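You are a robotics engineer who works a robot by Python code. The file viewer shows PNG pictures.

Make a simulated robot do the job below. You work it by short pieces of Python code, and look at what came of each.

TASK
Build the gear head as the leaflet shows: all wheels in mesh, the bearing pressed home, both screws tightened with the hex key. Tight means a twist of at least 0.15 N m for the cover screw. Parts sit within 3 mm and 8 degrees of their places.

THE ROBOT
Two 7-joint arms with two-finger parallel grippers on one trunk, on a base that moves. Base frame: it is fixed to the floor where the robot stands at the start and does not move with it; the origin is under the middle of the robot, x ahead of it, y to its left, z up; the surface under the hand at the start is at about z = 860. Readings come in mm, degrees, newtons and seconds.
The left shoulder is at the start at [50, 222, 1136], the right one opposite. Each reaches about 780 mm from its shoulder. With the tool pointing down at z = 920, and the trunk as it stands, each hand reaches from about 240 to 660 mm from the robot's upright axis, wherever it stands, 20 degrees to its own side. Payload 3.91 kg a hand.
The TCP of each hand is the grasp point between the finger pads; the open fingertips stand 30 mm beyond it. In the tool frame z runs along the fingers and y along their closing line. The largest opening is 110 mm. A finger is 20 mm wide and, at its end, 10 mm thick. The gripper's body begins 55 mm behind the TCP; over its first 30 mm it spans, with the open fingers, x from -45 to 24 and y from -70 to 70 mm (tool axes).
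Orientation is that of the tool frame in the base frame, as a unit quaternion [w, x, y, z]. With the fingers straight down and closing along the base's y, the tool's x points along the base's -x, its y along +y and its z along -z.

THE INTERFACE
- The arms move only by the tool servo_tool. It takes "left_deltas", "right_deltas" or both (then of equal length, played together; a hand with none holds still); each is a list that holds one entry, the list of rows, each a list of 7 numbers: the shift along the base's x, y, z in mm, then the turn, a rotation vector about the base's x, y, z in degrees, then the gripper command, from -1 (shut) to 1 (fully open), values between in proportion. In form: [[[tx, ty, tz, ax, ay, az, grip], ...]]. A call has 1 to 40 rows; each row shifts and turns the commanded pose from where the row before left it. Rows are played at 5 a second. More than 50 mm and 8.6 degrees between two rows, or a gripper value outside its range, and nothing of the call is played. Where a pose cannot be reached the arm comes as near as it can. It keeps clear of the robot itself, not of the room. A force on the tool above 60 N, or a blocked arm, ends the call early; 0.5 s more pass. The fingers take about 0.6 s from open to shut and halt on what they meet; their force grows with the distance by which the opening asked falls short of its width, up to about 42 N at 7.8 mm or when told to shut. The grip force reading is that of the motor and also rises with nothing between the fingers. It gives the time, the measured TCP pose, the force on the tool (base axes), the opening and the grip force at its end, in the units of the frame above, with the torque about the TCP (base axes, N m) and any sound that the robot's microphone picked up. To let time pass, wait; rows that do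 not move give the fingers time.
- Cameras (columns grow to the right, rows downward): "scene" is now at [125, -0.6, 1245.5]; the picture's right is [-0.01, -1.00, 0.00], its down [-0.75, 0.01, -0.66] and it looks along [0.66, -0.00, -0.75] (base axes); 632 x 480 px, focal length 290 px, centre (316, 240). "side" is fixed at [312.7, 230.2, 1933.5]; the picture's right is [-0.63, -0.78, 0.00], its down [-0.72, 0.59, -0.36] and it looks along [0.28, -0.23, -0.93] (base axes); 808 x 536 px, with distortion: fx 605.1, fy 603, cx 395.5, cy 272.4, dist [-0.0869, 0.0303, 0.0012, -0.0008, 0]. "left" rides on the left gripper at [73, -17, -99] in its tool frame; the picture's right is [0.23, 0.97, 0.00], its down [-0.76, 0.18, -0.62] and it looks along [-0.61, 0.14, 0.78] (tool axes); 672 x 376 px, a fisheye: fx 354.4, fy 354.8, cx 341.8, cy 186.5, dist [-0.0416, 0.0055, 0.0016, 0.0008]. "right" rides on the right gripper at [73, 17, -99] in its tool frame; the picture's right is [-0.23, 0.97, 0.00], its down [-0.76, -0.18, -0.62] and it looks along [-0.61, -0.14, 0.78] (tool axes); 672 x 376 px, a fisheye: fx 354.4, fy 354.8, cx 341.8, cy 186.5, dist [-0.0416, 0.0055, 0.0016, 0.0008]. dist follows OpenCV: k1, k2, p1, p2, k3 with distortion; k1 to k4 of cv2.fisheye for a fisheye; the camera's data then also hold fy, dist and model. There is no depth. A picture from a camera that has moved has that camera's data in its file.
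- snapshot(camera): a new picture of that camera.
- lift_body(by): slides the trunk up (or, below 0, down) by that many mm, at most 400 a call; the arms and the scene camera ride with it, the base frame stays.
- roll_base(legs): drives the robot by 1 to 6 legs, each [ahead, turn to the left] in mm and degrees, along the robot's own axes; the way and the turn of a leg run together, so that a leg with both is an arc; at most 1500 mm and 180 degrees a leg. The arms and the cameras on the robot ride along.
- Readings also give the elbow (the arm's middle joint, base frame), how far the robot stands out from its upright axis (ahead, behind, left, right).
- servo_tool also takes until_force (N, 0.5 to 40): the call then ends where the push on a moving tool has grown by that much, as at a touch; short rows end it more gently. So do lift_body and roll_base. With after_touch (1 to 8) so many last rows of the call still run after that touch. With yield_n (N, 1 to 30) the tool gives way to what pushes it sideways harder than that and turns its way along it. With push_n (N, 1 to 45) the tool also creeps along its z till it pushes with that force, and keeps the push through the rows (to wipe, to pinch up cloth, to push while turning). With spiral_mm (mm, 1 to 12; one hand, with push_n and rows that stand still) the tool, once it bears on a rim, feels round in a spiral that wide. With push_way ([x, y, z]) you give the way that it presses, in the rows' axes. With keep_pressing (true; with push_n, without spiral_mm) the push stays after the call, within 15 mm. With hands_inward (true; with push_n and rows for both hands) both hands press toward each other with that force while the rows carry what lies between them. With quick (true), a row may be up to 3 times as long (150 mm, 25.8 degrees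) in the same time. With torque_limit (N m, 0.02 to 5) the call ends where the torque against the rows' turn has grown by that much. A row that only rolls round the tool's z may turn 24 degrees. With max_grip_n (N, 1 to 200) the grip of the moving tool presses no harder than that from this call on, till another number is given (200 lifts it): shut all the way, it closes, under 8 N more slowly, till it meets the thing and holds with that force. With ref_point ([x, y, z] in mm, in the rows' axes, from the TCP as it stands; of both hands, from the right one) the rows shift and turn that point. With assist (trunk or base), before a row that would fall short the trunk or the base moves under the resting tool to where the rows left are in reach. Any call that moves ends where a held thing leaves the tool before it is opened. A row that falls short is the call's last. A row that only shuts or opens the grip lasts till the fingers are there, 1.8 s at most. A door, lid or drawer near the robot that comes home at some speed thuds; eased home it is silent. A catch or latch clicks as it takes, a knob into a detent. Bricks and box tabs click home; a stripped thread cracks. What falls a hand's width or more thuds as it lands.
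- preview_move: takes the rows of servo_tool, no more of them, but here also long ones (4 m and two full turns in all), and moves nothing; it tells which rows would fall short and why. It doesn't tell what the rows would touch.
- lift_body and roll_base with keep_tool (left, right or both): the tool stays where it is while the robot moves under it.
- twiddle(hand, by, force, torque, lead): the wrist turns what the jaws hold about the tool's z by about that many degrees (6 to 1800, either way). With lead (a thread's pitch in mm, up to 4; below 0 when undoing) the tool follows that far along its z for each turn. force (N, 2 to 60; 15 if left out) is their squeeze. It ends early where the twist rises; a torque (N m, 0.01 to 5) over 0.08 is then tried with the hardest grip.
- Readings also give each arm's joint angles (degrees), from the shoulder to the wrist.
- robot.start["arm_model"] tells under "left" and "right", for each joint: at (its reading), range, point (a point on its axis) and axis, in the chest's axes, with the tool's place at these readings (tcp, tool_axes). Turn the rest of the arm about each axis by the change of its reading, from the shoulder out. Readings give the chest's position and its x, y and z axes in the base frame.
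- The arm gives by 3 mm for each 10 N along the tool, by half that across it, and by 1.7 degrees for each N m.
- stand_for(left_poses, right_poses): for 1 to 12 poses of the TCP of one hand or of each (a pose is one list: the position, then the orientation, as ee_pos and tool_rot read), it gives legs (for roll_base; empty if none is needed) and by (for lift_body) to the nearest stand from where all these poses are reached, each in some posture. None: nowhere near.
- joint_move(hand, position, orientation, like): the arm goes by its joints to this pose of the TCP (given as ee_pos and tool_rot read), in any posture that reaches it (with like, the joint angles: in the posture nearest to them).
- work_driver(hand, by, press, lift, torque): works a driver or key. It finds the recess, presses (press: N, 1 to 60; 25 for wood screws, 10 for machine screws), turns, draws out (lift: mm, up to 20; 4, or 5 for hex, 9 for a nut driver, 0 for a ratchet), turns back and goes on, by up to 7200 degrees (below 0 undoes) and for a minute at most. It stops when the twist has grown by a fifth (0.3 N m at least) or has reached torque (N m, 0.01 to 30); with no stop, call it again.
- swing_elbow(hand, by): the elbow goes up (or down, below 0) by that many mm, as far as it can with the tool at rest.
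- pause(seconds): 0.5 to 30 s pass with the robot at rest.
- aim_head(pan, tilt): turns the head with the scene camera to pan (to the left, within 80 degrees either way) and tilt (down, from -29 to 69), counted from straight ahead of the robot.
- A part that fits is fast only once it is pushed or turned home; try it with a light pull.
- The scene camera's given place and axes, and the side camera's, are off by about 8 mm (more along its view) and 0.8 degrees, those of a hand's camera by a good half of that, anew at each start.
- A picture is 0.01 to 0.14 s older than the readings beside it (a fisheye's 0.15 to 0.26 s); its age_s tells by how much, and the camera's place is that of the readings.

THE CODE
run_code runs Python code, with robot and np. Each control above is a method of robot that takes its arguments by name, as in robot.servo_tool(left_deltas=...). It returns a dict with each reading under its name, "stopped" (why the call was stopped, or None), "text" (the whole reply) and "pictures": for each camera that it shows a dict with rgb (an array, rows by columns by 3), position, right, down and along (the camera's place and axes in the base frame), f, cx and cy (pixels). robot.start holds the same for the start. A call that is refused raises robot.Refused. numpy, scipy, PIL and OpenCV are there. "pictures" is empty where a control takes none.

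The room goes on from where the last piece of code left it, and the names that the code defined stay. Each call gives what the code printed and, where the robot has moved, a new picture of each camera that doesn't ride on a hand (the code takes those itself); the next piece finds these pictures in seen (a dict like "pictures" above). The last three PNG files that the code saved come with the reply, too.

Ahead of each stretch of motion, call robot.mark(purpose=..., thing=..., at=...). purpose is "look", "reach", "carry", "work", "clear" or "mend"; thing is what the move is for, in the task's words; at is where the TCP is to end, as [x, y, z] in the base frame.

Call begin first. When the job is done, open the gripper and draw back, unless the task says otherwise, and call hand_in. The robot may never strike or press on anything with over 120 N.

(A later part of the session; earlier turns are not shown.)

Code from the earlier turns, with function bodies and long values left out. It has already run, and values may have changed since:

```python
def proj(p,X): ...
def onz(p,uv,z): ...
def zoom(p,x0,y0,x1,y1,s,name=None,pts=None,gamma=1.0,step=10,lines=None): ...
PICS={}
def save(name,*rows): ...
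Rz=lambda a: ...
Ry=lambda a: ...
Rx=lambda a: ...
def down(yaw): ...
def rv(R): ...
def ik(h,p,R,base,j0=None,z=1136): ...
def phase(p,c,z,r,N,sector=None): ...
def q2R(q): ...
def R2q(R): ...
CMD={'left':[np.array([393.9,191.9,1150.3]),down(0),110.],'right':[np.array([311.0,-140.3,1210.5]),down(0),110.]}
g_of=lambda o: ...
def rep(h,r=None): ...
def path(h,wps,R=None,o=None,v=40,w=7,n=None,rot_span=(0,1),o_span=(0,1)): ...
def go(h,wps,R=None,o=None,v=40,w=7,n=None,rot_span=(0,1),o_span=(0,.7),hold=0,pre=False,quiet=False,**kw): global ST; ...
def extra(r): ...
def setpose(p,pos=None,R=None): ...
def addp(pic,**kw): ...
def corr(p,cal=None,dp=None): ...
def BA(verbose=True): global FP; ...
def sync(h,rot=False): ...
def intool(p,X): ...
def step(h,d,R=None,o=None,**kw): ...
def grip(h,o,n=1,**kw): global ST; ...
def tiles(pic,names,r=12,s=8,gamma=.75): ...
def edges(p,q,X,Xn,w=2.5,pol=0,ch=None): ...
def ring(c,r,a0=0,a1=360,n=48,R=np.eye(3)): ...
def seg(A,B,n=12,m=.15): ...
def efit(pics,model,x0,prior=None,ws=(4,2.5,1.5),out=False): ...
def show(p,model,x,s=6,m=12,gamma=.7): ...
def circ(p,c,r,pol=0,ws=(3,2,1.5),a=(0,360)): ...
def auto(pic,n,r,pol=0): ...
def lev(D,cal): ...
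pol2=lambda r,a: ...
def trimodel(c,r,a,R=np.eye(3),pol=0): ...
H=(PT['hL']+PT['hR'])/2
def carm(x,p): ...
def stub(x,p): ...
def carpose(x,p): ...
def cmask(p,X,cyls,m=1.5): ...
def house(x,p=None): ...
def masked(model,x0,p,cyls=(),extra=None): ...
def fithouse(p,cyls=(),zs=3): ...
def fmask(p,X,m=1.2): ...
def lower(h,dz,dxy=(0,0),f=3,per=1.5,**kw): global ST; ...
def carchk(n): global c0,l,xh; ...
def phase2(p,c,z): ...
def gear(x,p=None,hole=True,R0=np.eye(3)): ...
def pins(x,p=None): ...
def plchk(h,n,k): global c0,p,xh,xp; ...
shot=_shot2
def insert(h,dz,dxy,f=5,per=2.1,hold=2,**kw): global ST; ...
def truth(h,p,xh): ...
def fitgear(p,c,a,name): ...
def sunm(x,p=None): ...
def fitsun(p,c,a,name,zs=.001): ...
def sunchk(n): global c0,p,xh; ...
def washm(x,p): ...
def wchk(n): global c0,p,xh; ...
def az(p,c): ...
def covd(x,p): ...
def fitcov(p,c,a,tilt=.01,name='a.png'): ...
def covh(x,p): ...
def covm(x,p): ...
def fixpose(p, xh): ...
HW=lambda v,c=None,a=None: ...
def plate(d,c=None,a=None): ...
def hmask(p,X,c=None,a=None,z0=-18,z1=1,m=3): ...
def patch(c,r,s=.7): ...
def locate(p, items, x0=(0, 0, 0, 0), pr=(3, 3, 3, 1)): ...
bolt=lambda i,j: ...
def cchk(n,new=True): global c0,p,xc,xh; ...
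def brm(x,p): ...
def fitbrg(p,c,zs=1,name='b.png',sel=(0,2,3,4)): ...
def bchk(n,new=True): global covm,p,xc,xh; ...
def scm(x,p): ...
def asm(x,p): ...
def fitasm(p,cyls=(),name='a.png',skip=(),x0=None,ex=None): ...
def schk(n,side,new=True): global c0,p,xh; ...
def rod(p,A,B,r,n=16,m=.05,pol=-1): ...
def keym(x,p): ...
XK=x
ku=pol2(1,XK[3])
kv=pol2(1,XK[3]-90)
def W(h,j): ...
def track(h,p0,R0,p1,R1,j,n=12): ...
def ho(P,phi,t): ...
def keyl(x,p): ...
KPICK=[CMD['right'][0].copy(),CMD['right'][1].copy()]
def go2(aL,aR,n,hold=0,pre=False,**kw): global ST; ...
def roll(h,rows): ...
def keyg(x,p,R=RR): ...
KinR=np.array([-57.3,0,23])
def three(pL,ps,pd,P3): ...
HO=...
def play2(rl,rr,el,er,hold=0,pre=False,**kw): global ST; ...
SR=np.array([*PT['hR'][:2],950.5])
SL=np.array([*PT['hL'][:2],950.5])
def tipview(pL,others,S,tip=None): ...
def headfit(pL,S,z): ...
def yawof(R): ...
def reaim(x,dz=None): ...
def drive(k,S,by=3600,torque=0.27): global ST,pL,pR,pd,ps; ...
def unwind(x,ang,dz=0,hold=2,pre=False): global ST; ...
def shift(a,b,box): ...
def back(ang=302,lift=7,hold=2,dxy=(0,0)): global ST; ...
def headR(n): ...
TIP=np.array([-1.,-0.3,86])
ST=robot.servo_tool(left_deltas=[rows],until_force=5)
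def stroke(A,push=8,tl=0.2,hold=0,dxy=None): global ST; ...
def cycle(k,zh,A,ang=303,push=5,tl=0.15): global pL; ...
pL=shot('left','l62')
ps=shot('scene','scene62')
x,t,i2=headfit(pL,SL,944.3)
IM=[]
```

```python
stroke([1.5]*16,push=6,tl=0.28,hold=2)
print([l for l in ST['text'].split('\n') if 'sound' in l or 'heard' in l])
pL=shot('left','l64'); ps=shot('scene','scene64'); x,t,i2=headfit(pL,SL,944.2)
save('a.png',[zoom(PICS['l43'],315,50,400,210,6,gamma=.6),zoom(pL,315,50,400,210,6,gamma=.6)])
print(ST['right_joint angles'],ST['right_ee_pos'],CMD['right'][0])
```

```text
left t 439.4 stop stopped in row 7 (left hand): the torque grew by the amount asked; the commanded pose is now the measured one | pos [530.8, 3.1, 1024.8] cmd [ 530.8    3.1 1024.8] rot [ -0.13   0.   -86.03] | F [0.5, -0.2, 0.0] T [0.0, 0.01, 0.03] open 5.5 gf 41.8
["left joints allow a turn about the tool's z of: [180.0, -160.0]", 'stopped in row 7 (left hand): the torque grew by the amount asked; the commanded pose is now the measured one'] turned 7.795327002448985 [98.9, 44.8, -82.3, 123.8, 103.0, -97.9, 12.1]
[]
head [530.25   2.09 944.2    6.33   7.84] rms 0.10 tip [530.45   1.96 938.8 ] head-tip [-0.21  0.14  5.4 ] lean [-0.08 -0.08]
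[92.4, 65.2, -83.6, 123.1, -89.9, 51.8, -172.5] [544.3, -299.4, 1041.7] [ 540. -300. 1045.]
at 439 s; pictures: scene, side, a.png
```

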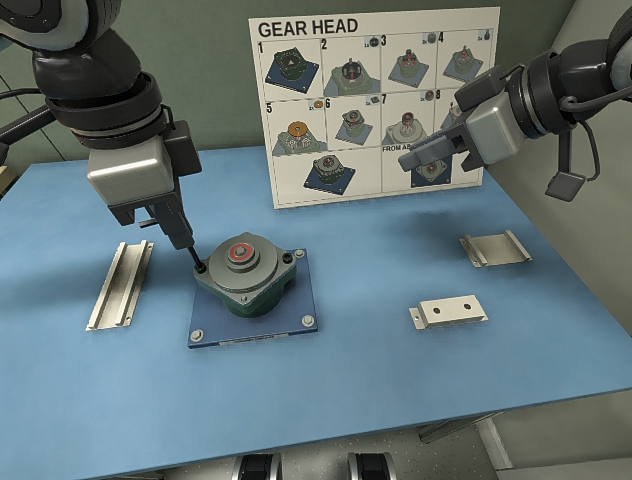

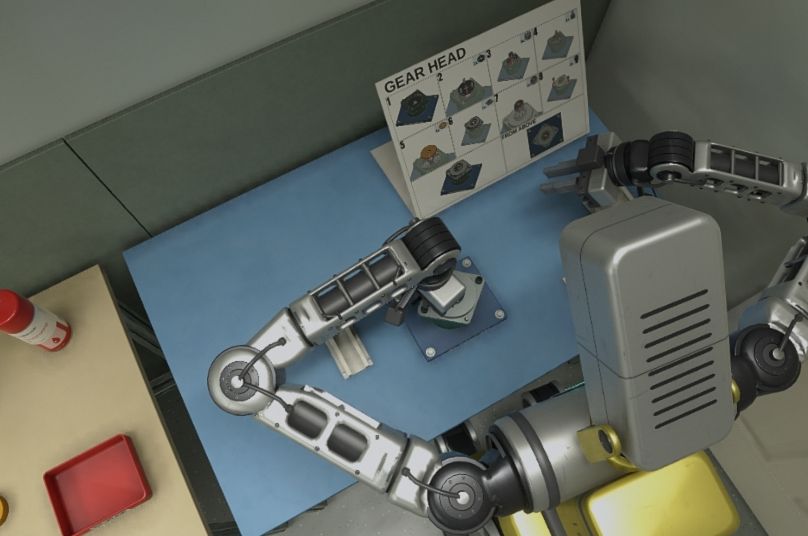

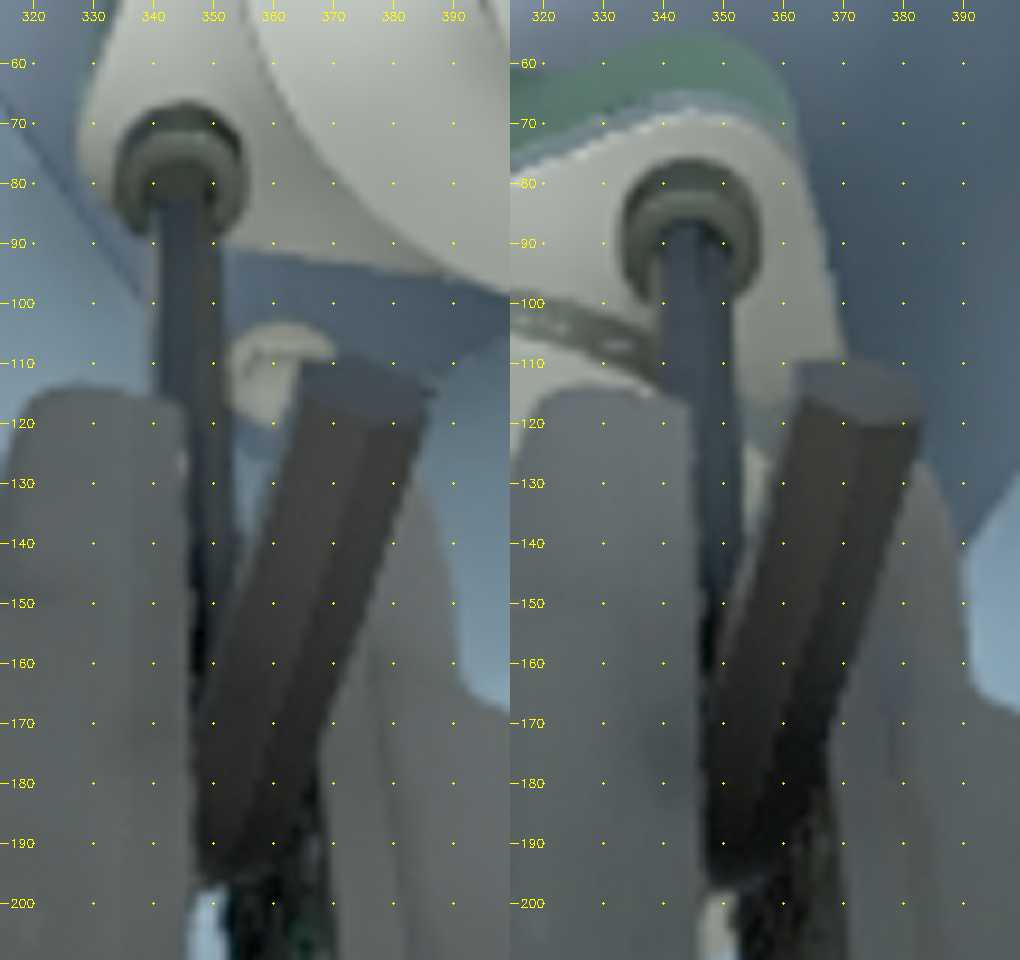

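```python
sync('left',True)
p0,R0,_=CMD['left']
pre=[[0,0,3,0,0,1.,-1.],[0,0,6,0,0,0,-1.]]
CMD['left']=[p0+[0,0,9],Rz(1)@R0,0]
PLh,RLh=HO['left']; PRh,RRh=HO['right']
rl,el=path('left',[[p0[0],p0[1],1080],[PLh[0]-12,PLh[1]+35,1064],PLh],RLh,n=17,rot_span=(.15,1))
CMD['left']=[p0,R0,0]; rl=pre+rl
rr,er=path('right',[PRh-45*RRh[:,2],PRh-24*RRh[:,2]],n=13)
rr=[[0,0,0,0,0,0,rr[0][6]]]*9+rr
a_,b_=play2(rl,rr,el,er,hold=3,pre=True)
bad=False
for i,((a,A),(b,B)) in enumerate(zip(roll('left',a_),roll('right',b_))):
    t=a+A@TIP; r=np.linalg.norm(t[:2]-H[:2]); print(i,t.round(),'r %.0f'%r,'tip in right',((t-b)@B).round(),((a-b)@B).round())
    bad|=(r<35 and t[2]<976)
pv=robot.preview_move(left_deltas=[a_],right_deltas=[b_])['text']
if not bad and 'every row is in reach' in pv:
    robot.mark(purpose='carry',thing='hex key',at=[float(x) for x in PLh])
    play2(rl,rr,el,er,hold=3)
    pL=shot('left','l65'); pR=shot('right','r65'); ps=shot('scene','scene65'); pd=shot('side','side65')
    P3=pL['tcp']+np.array([TIP,[-1.3,0,-6],[31.7,0,-6]])@pL['R'].T
    print('key in right',intool(pR,P3),ST['right_joint angles'])
    zoom(pR,260,0,460,240,4,'a.png',gamma=.6,lines=[proj(corr(pR),P3)])
    zoom(pL,240,20,440,240,4,'b.png',gamma=.6,lines=[proj(corr(pL),pR['tcp']+np.array([[-10,sg*11,-20],[-10,sg*11,30],[10,sg*11,30],[10,sg*11,-20]])@pR['R'].T) for sg in (1,-1)])
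```

```text
max [(np.float64(16.8), np.float64(5.5)), (np.float64(15.0), np.float64(0.0))]
25 every row is in reach
0 [530.   2. 942.] r 54 tip in right [-44. 253. 190.] [-105.  254.  130.]
1 [530.   2. 948.] r 54 tip in right [-48. 253. 186.] [-110.  254.  126.]
2 [530.   2. 950.] r 54 tip in right [-50. 253. 184.] [-111.  254.  124.]
3 [530.   2. 955.] r 54 tip in right [-53. 253. 181.] [-115.  254.  120.]
4 [530.   2. 963.] r 54 tip in right [-59. 253. 174.] [-121.  254.  114.]
5 [529.   1. 974.] r 53 tip in right [-66. 253. 165.] [-128.  253.  107.]
6 [529.  -8. 984.] r 44 tip in right [-69. 246. 155.] [-134.  245.   98.]
7 [529. -23. 988.] r 30 tip in right [-66. 233. 146.] [-134.  232.   93.]
8 [530. -40. 989.] r 14 tip in right [-60. 219. 139.] [-131.  216.   90.]
9 [530. -58. 989.] r 11 tip in right [-52. 201. 131.] [-127.  198.   88.]
10 [531. -77. 989.] r 28 tip in right [-43. 180. 123.] [-120.  177.   86.]
11 [531. -96. 988.] r 46 tip in right [-32. 156. 114.] [-112.  152.   83.]
12 [ 532. -115.  988.] r 64 tip in right [-21. 130. 105.] [-103.  126.   80.]
13 [ 532. -132.  987.] r 81 tip in right [ -9. 103.  96.] [-93. 100.  78.]
14 [ 533. -146.  986.] r 96 tip in right [ 3. 77. 88.] [-83.  75.  76.]
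15 [ 533. -158.  983.] r 108 tip in right [14. 53. 82.] [-72.  52.  75.]
16 [ 533. -167.  981.] r 117 tip in right [23. 32. 76.] [-63.  32.  73.]
17 [ 534. -173.  980.] r 122 tip in right [31. 15. 71.] [-55.  16.  70.]
18 [ 534. -175.  979.] r 124 tip in right [35.  3. 65.] [-51.   4.  65.]
19 [ 534. -175.  979.] r 124 tip in right [36. -0. 57.] [-50.   1.  57.]
20 [ 534. -175.  979.] r 124 tip in right [37. -0. 51.] [-50.   1.  51.]
21 [ 534. -175.  979.] r 124 tip in right [37. -0. 49.] [-50.   1.  49.]
22 [ 534. -175.  979.] r 124 tip in right [37. -0. 49.] [-50.   1.  49.]
23 [ 534. -175.  979.] r 124 tip in right [37. -0. 49.] [-50.   1.  49.]
24 [ 534. -175.  979.] r 124 tip in right [37. -0. 49.] [-50.   1.  49.]
left t 444.5 stop None | pos [582.8, -137.4, 1039.4] cmd [ 583.33 -139.43 1040.  ] rot [-41.64  21.49 -52.26] | F [-0.8, -0.2, 0.7] T [0.0, -0.01, -0.04] open 5.5 gf 42.0
right t 444.5 stop None | pos [528.9, -178.7, 1036.3] cmd [ 526.62 -179.87 1039.65] rot [ 13.48 -43.67  32.81] | F [-0.2, 0.1, 0.3] T [0.01, 0.02, 0.0] open 21.9 gf 0.1
['left_mean force: [0.13, 0.47, 0.14]', 'right_mean force: [0.28, -0.26, -0.04]', "left joints allow a turn about the tool's z of: [200.0, -170.0]", "right joints allow a turn about the tool's z of: [350.0, -90.0]"]
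key in right [[ 35.87   1.99  45.23]
 [-56.13   2.13  45.81]
 [-55.97  35.13  45.75]] [94.0, 46.8, -85.6, 131.9, -110.6, 56.8, -139.5]
at 445 s; pictures: scene, side, a.png, b.png
```

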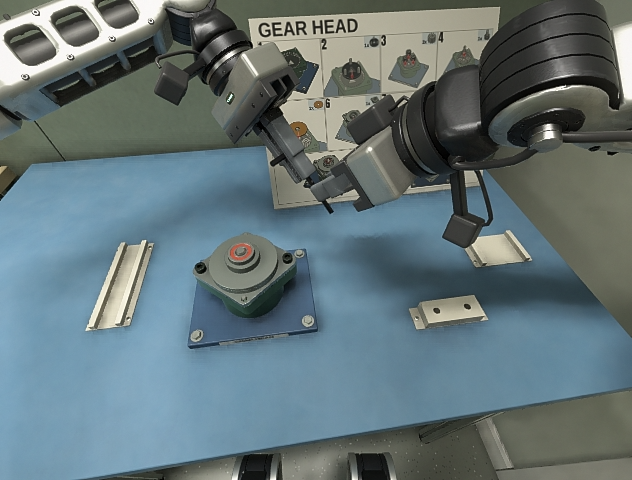

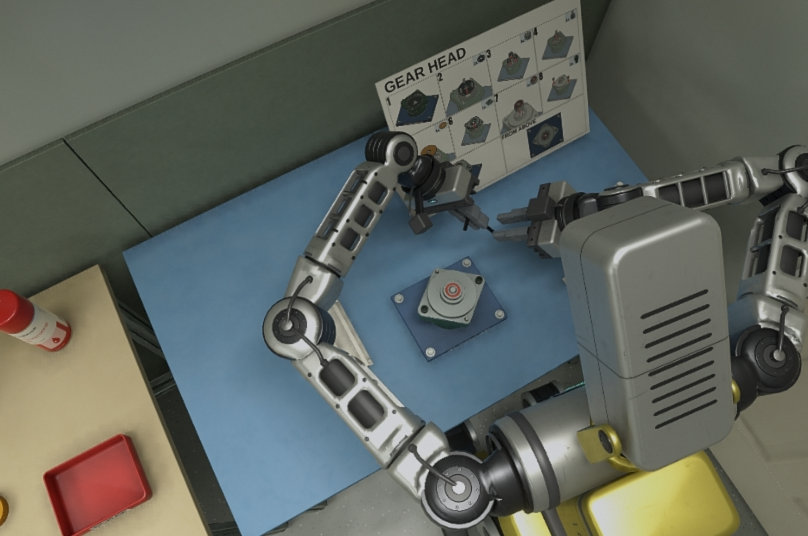

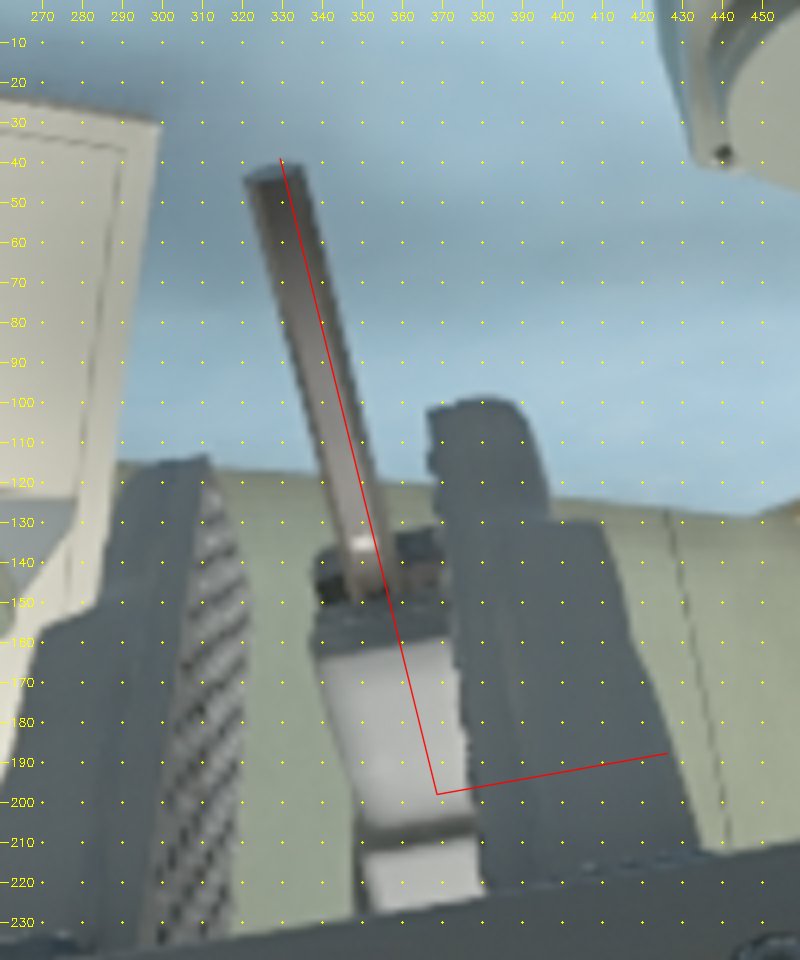

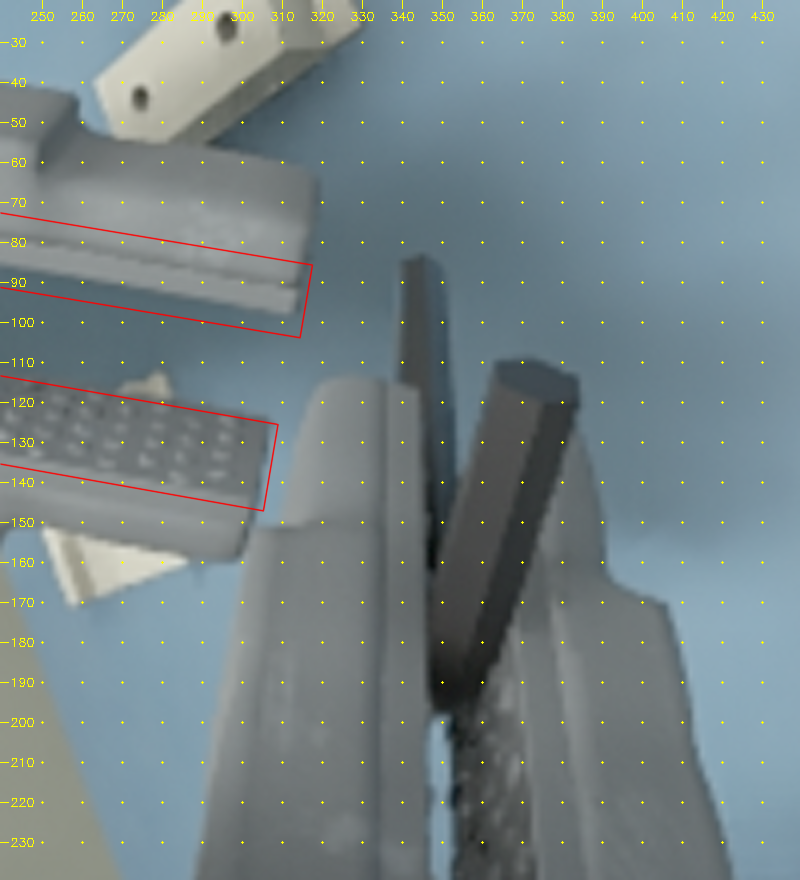

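```python
d=RRh@np.array([0.3,0.8,23.])
robot.mark(purpose='reach',thing='hex key',at=[float(x) for x in CMD['right'][0]+d])
step('right',d,o=16,n=5,hold=2,until_force=6)
pL=shot('left','l66'); pR=shot('right','r66')
P3=pL['tcp']+np.array([TIP,[-1.3,0,-6],[31.7,0,-6]])@pL['R'].T
print('key in right',intool(pR,P3))
save('a.png',[zoom(PICS['r32'],280,30,420,220,5,gamma=.6),zoom(pR,280,30,420,220,5,gamma=.6)])
save('b.png',[zoom(PICS['l42'],280,50,420,220,5,gamma=.6),zoom(pL,280,50,420,220,5,gamma=.6)])
```

```text
right t 446.2 stop None | pos [540.8, -170.0, 1020.7] cmd [ 539.31 -170.01 1023.17] rot [ 13.37 -43.68  32.7 ] | F [-0.5, -0.2, -0.3] T [-0.05, 0.02, -0.02] open 15.8 gf 0.1
['left_mean force: [0.46, 0.28, -0.21]', 'right_mean force: [0.01, -0.45, -0.37]', "right joints allow a turn about the tool's z of: [350.0, -110.0]"]
key in right [[ 35.18   1.52  23.84]
 [-56.82   1.75  24.4 ]
 [-56.63  34.75  24.25]]
at 446 s; pictures: scene, side, a.png, b.png
```

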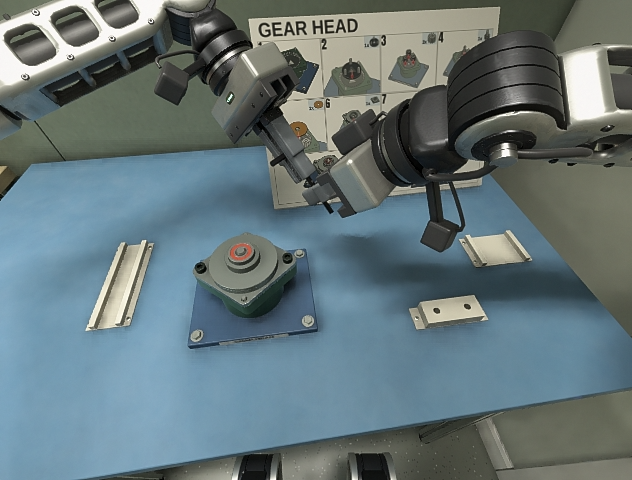

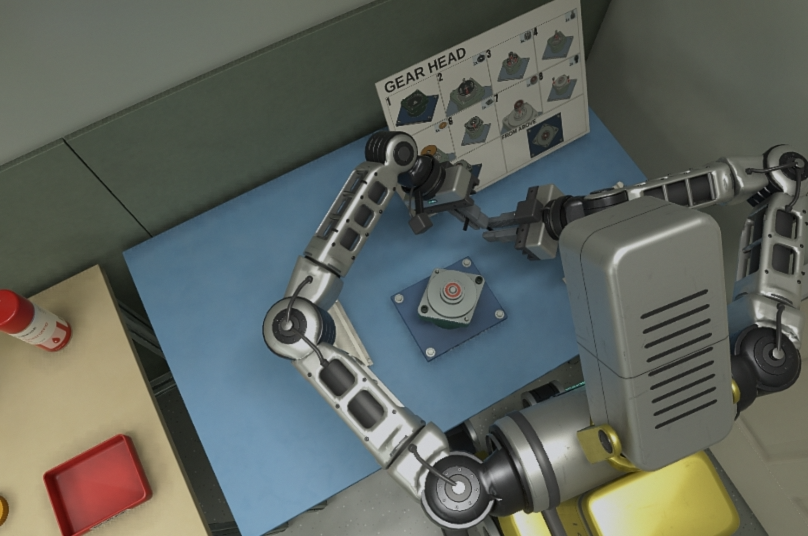

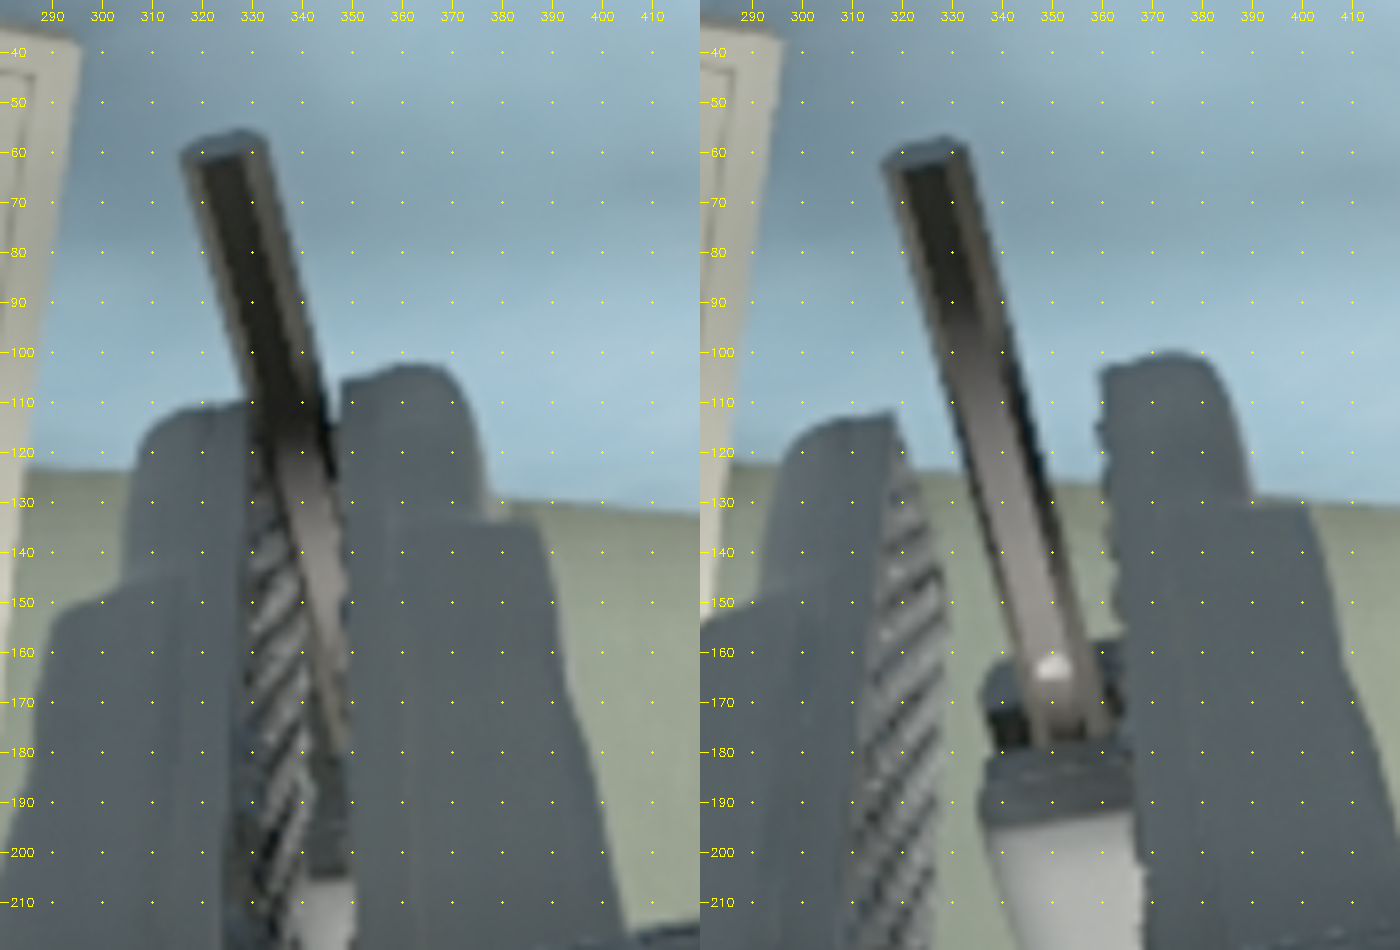

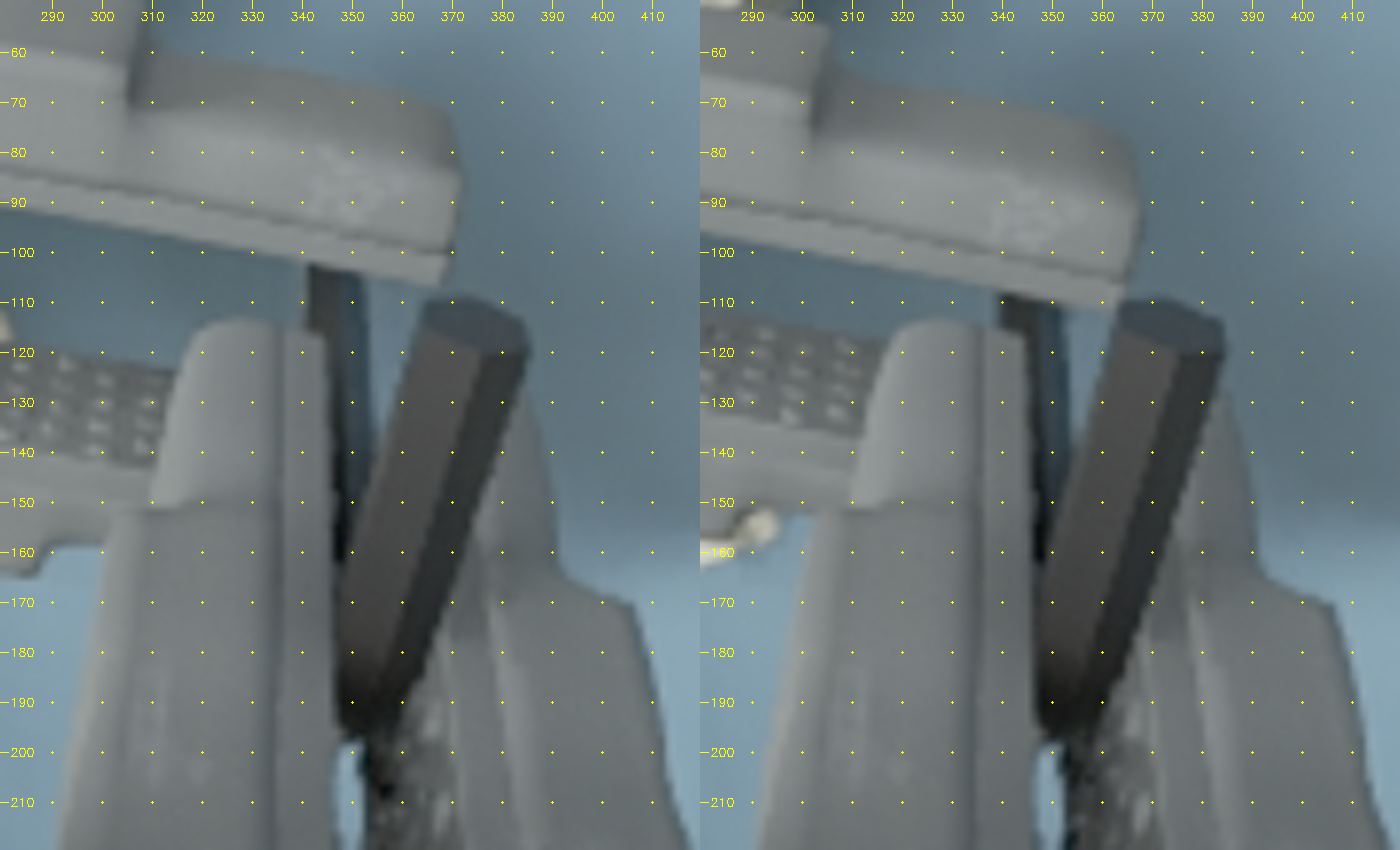

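```python
grip('right',0,1,max_grip_n=25); rep('left')
if 4<ST['right_opening']<8 and ST['right_gripper_force']>20:
    LPARK=np.array([590,90,1100.])
    robot.mark(purpose='clear',thing='hex key',at=[float(x) for x in LPARK])
    grip('left',28,1)
    rl,el=path('left',[CMD['left'][0]-100*RLh[:,2],LPARK],down(-45),60,n=18,rot_span=(.4,1),o_span=(.3,1))
    tgt=KPICK[0]+1.2*ku+[0,0,14]
    rr,er=path('right',[tgt+[0,0,65],tgt],KPICK[1],n=30,rot_span=(0,.85))
    rr=[[0,0,0,0,0,0,-1.]]*5+rr
    a_,b_=play2(rl,rr,el,er,hold=3,pre=True)
    bad=False
    for i,((a,A),(b,B)) in enumerate(zip(roll('left',a_),roll('right',b_))):
        kp=np.array([b+B@np.array(c) for c in (KinR,KinR+[92,0,0],KinR+[0,33,0])]); kl=(kp-a)@A
        if i<10: print(i,kl.round().tolist())
        bad|=bool(kl[0,2]<36 and abs(kl[0,1])>7 and abs(kl[0,0])<45)
    pv=robot.preview_move(left_deltas=[a_],right_deltas=[b_])['text']
    if not bad and 'every row is in reach' in pv:
        robot.mark(purpose='carry',thing='hex key',at=[float(x) for x in KPICK[0]])
        play2(rl,rr,el,er,hold=3)
        pR=shot('right','r67')
        # holder as seen at the pick-up, drawn into this picture
        q0=corr(PICS['r30'])
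        Hp=np.array([onz(q0,np.array(uv,float),z) for uv,z in [((410,54),864),((429.5,42),862),((438,68),872.5),((440,85),872.5),((295,95.5),872.5),((299,110),872.5),((338,230),872.5)]])
        save('a.png',[zoom(PICS['r30'],280,20,460,240,4,gamma=.6,pts=proj(q0,Hp)),zoom(pR,280,20,460,240,4,gamma=.6,pts=proj(corr(pR),Hp))])
        print('rel. to pick',(pR['tcp']-PICS['r30']['tcp'])@np.stack([ku,kv,[0,0,1]],1))
```

```text
right t 447.4 stop None | pos [540.8, -170.1, 1020.7] cmd [ 539.31 -170.01 1023.17] rot [ 13.36 -43.79  32.69] | F [-0.3, 0.7, 0.1] T [0.0, 0.03, 0.0] open 5.8 gf 26.0
['left_mean force: [0.06, -0.03, -0.43]', 'right_mean force: [0.04, -0.16, -0.08]', "right joints allow a turn about the tool's z of: [350.0, -110.0]"]
left t 447.4 stop None | pos [582.9, -137.3, 1039.4] cmd [ 583.33 -139.43 1040.  ] rot [-41.52  21.62 -52.27] | F [0.5, -0.2, -0.6] T [0.01, -0.03, 0.02] open 5.5 gf 42.5
left t 448.0 stop None | pos [582.9, -137.4, 1039.4] cmd [ 583.33 -139.43 1040.  ] rot [-41.52  21.62 -52.27] | F [0.4, 0.7, 0.3] T [-0.02, 0.02, -0.01] open 28.2 gf 0.1
['left_mean force: [0.14, -0.09, -0.2]', 'right_mean force: [-0.01, -0.22, 0.37]', "left joints allow a turn about the tool's z of: [200.0, -170.0]"]
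max [(np.float64(23.2), np.float64(6.4)), (np.float64(15.9), np.float64(8.2))]
38 every row is in reach
0 [[0.0, -3.0, -5.0], [0.0, -3.0, 87.0], [33.0, -3.0, -5.0]]
1 [[0.0, -3.0, 2.0], [0.0, -3.0, 94.0], [33.0, -3.0, 2.0]]
2 [[0.0, -3.0, 13.0], [0.0, -3.0, 105.0], [33.0, -3.0, 13.0]]
3 [[0.0, -3.0, 28.0], [0.0, -3.0, 120.0], [33.0, -3.0, 28.0]]
4 [[0.0, -3.0, 45.0], [0.0, -3.0, 137.0], [33.0, -3.0, 45.0]]
5 [[-5.0, -4.0, 65.0], [-4.0, -5.0, 157.0], [28.0, -4.0, 65.0]]
6 [[-19.0, -9.0, 86.0], [-16.0, -9.0, 178.0], [14.0, -8.0, 84.0]]
7 [[-43.0, -17.0, 102.0], [-35.0, -19.0, 194.0], [-10.0, -16.0, 99.0]]
8 [[-71.0, -32.0, 114.0], [-57.0, -39.0, 204.0], [-38.0, -29.0, 109.0]]
9 [[-101.0, -53.0, 122.0], [-80.0, -66.0, 210.0], [-69.0, -48.0, 115.0]]
left t 455.7 stop None | pos [591.0, 90.8, 1099.7] cmd [ 590.   90. 1100.] rot [ -0.12   0.12 -45.39] | F [-0.4, -1.3, -0.1] T [0.04, 0.01, -0.03] open 60.2 gf 0.0
right t 455.7 stop None | pos [472.5, -424.0, 912.9] cmd [ 469.38 -424.33  915.5 ] rot [  -0.      0.26 -100.3 ] | F [-0.1, -0.6, 0.8] T [0.04, 0.0, -0.01] open 5.8 gf 25.8
['left_mean force: [-0.02, 0.26, 0.21]', 'right_mean force: [-0.2, -0.25, 0.09]', "left joints allow a turn about the tool's z of: [200.0, -140.0]", "right joints allow a turn about the tool's z of: [220.0, -120.0]"]
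rel. to pick [ 2.01  0.45 14.5 ]
at 456 s; pictures: scene, side, a.png
```

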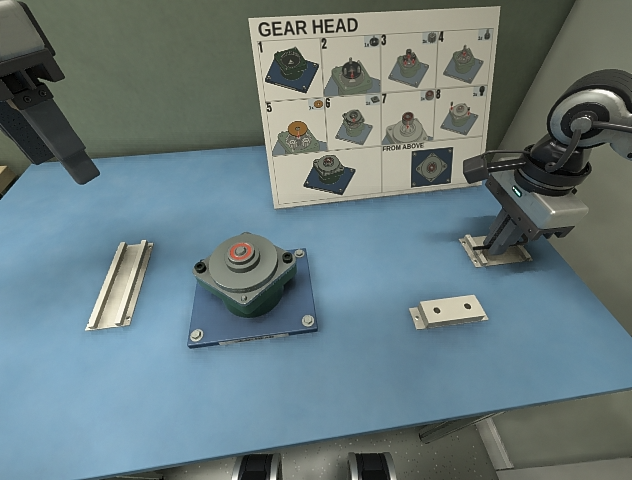

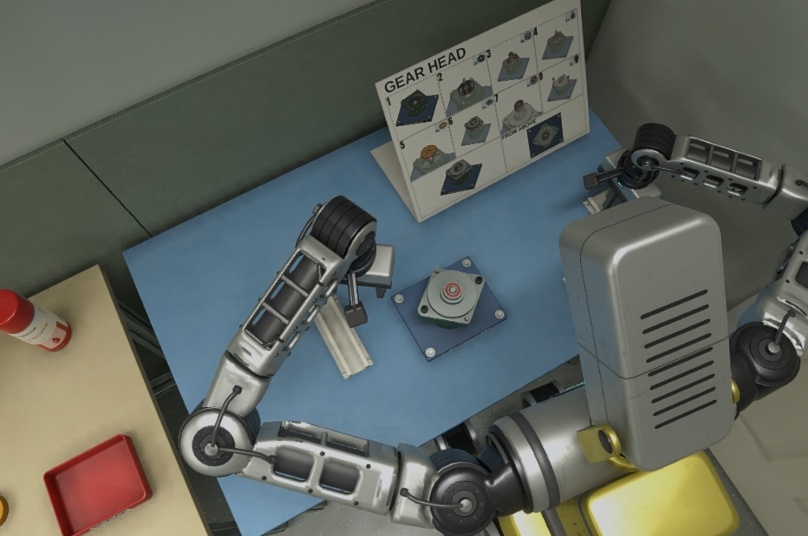

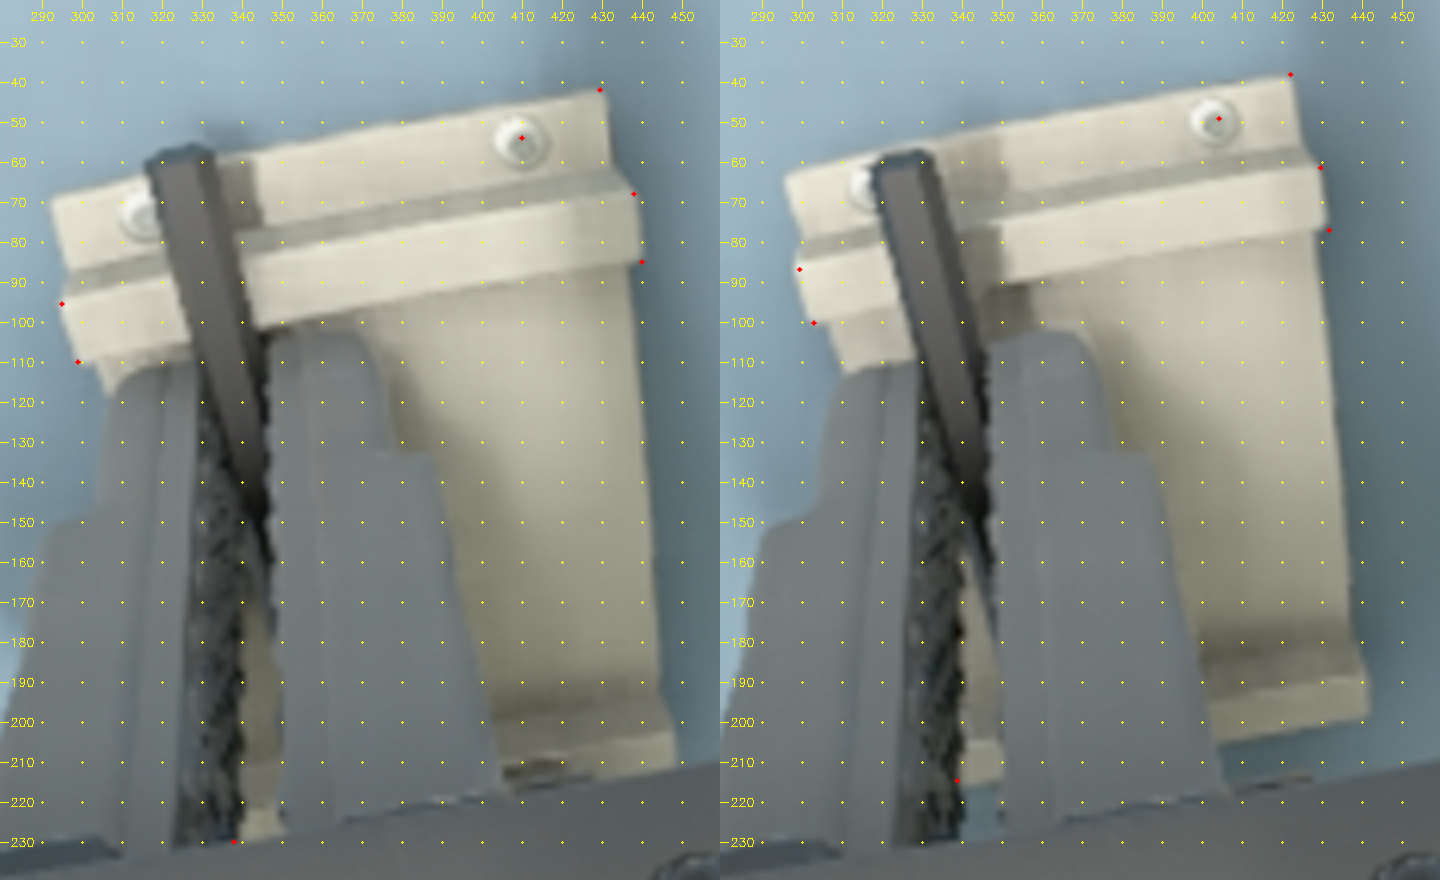

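```python
insert('right',16.5,[0,0],f=3,per=2.4,hold=2)
pR=shot('right','r68'); ps=shot('scene','scene68')
print('rel. to pick',(pR['tcp']-PICS['r30']['tcp'])@np.stack([ku,kv,[0,0,1]],1))
save('a.png',[zoom(PICS['r30'],280,20,460,240,4,gamma=.6),zoom(pR,280,20,460,240,4,gamma=.6)])
```

```text
right t 458.3 stop stopped in row 11 (right hand): the force on the tool changed by as much as was asked; the commanded pose now lies on the row's line, as far along as the tool got | pos [471.5, -424.7, 899.0] cmd [ 469.38 -424.33  899.  ] rot [  -0.39   -0.   -100.23] | F [0.4, 0.5, 1.3] T [0.03, 0.0, 0.0] open 5.8 gf 26.4
['left_mean force: [-0.03, -0.07, -0.41]', 'right_mean force: [-1.94, -0.89, 5.28]', "right joints allow a turn about the tool's z of: [220.0, -120.0]", "stopped in row 11 (right hand): the force on the tool changed by as much as was asked; the commanded pose now lies on the row's line, as far along as the tool got"]
rel. to pick [ 1.15 -0.41  0.6 ]
at 458 s; pictures: scene, side, a.png
```

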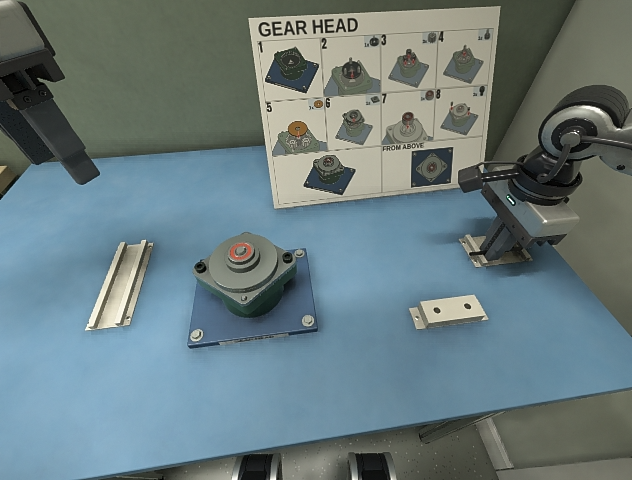

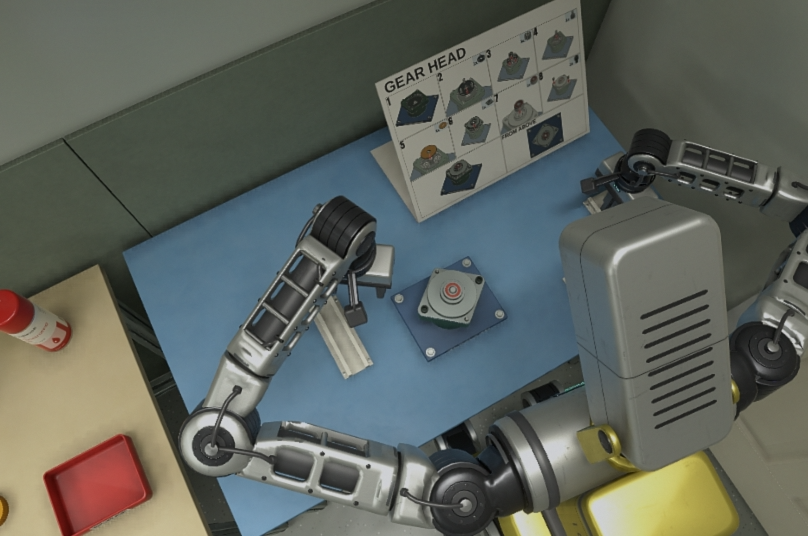

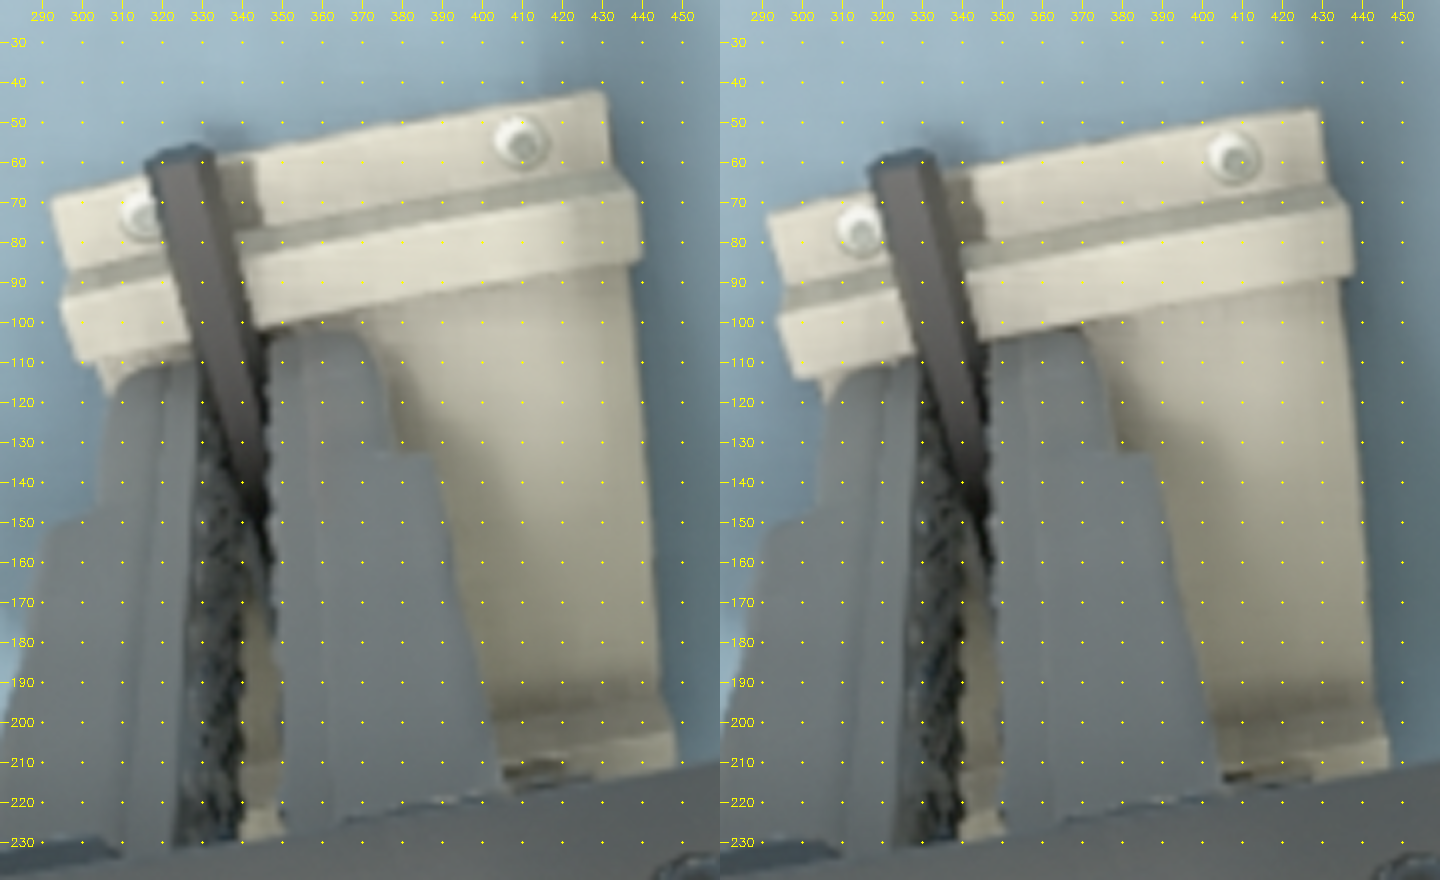

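```python
END=CMD['right'][0]+[0,0,140]
robot.mark(purpose='clear',thing='hex key',at=[float(x) for x in END])
grip('right',26,1)
go('right',[END],o=60,n=8,o_span=(.25,.9),hold=2)
ps=shot('scene','scene70'); pd=shot('side','side70'); pR=shot('right','r70'); pL=shot('left','l70')
def marks(p):
    q=corr(p); L=[]
    for S in (SL,SR):
        L+= [[S[0],S[1],944.2]+pol2(6.4,a) for a in range(0,360,30)]
    L+=[[H[0],H[1],965.6]]
    return proj(q,np.array(L))
save('a.png',[zoom(ps,180,222,325,352,8,gamma=.7,pts=marks(ps),step=0)])
save('b.png',[zoom(pd,390,250,512,366,7,gamma=.7,pts=marks(pd),step=0),zoom(ps,295,140,460,205,5,step=0)])
save('c.png',[show(ps,keym,XK,s=7,m=25),zoom(pR,250,0,450,130,4,step=0,gamma=.7)])
print(ST['text'])
```

```text
right t 458.9 stop None | pos [471.4, -424.8, 899.0] cmd [ 469.38 -424.33  899.  ] rot [  -0.39   -0.   -100.23] | F [0.5, -0.4, 0.5] T [0.01, 0.0, 0.0] open 25.9 gf 0.1
['left_mean force: [0.0, -0.05, 0.22]', 'right_mean force: [0.05, 0.17, 0.21]', "right joints allow a turn about the tool's z of: [220.0, -120.0]"]
right t 461.0 stop None | pos [472.3, -422.9, 1038.9] cmd [ 469.38 -424.33 1039.  ] rot [  -0.13   -0.   -100.39] | F [0.2, 0.1, -0.5] T [-0.02, 0.0, -0.01] open 58.8 gf 0.0
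clock: 461.0
left_ee_pos: [591.0, 90.7, 1099.7]
left_tool_rot: [-0.001, 0.386, 0.923, -0.001]
left_wrist_force: [0.0, 0.1, 0.1]
left_mean force: [-0.31, 0.24, 0.16]
left_wrist_torque: [0.01, 0.0, -0.01]
left_opening: 60.2
left_gripper_force: 0.0
left_joint angles: [108.2, 58.0, -80.4, 113.1, 109.6, -108.6, 31.6]
left_elbow: [508.6, 348.5, 1190.7]
right_ee_pos: [472.3, -422.9, 1038.9]
right_tool_rot: [0.0, 0.768, 0.64, -0.001]
right_wrist_force: [0.2, 0.1, -0.5]
right_mean force: [-0.39, -0.07, 0.06]
right_wrist_torque: [-0.02, 0.0, -0.01]
right_opening: 58.8
right_gripper_force: 0.0
right_joint angles: [95.1, 61.2, -77.8, 106.6, -82.7, 105.4, -50.7]
right_elbow: [219.9, -541.6, 1152.8]
right joints allow a turn about the tool's z of: [220.0, -120.0]
trunk travel left (down, up): [-375.0, 108.0]
robot x, y, heading: [165.3, -25.1, -17.7]
stands out: [473.0, 293.0, 529.0, 540.0]
chest position: [164.6, -26.4, 1133.0]
chest axes: [[0.9523, -0.3052, 0.0], [0.3052, 0.9523, 0.0], [0.0, 0.0, 1.0]]
head pan, tilt: [-0.4, 48.8]
at 461 s; pictures: scene, side, a.png, b.png, c.png
```

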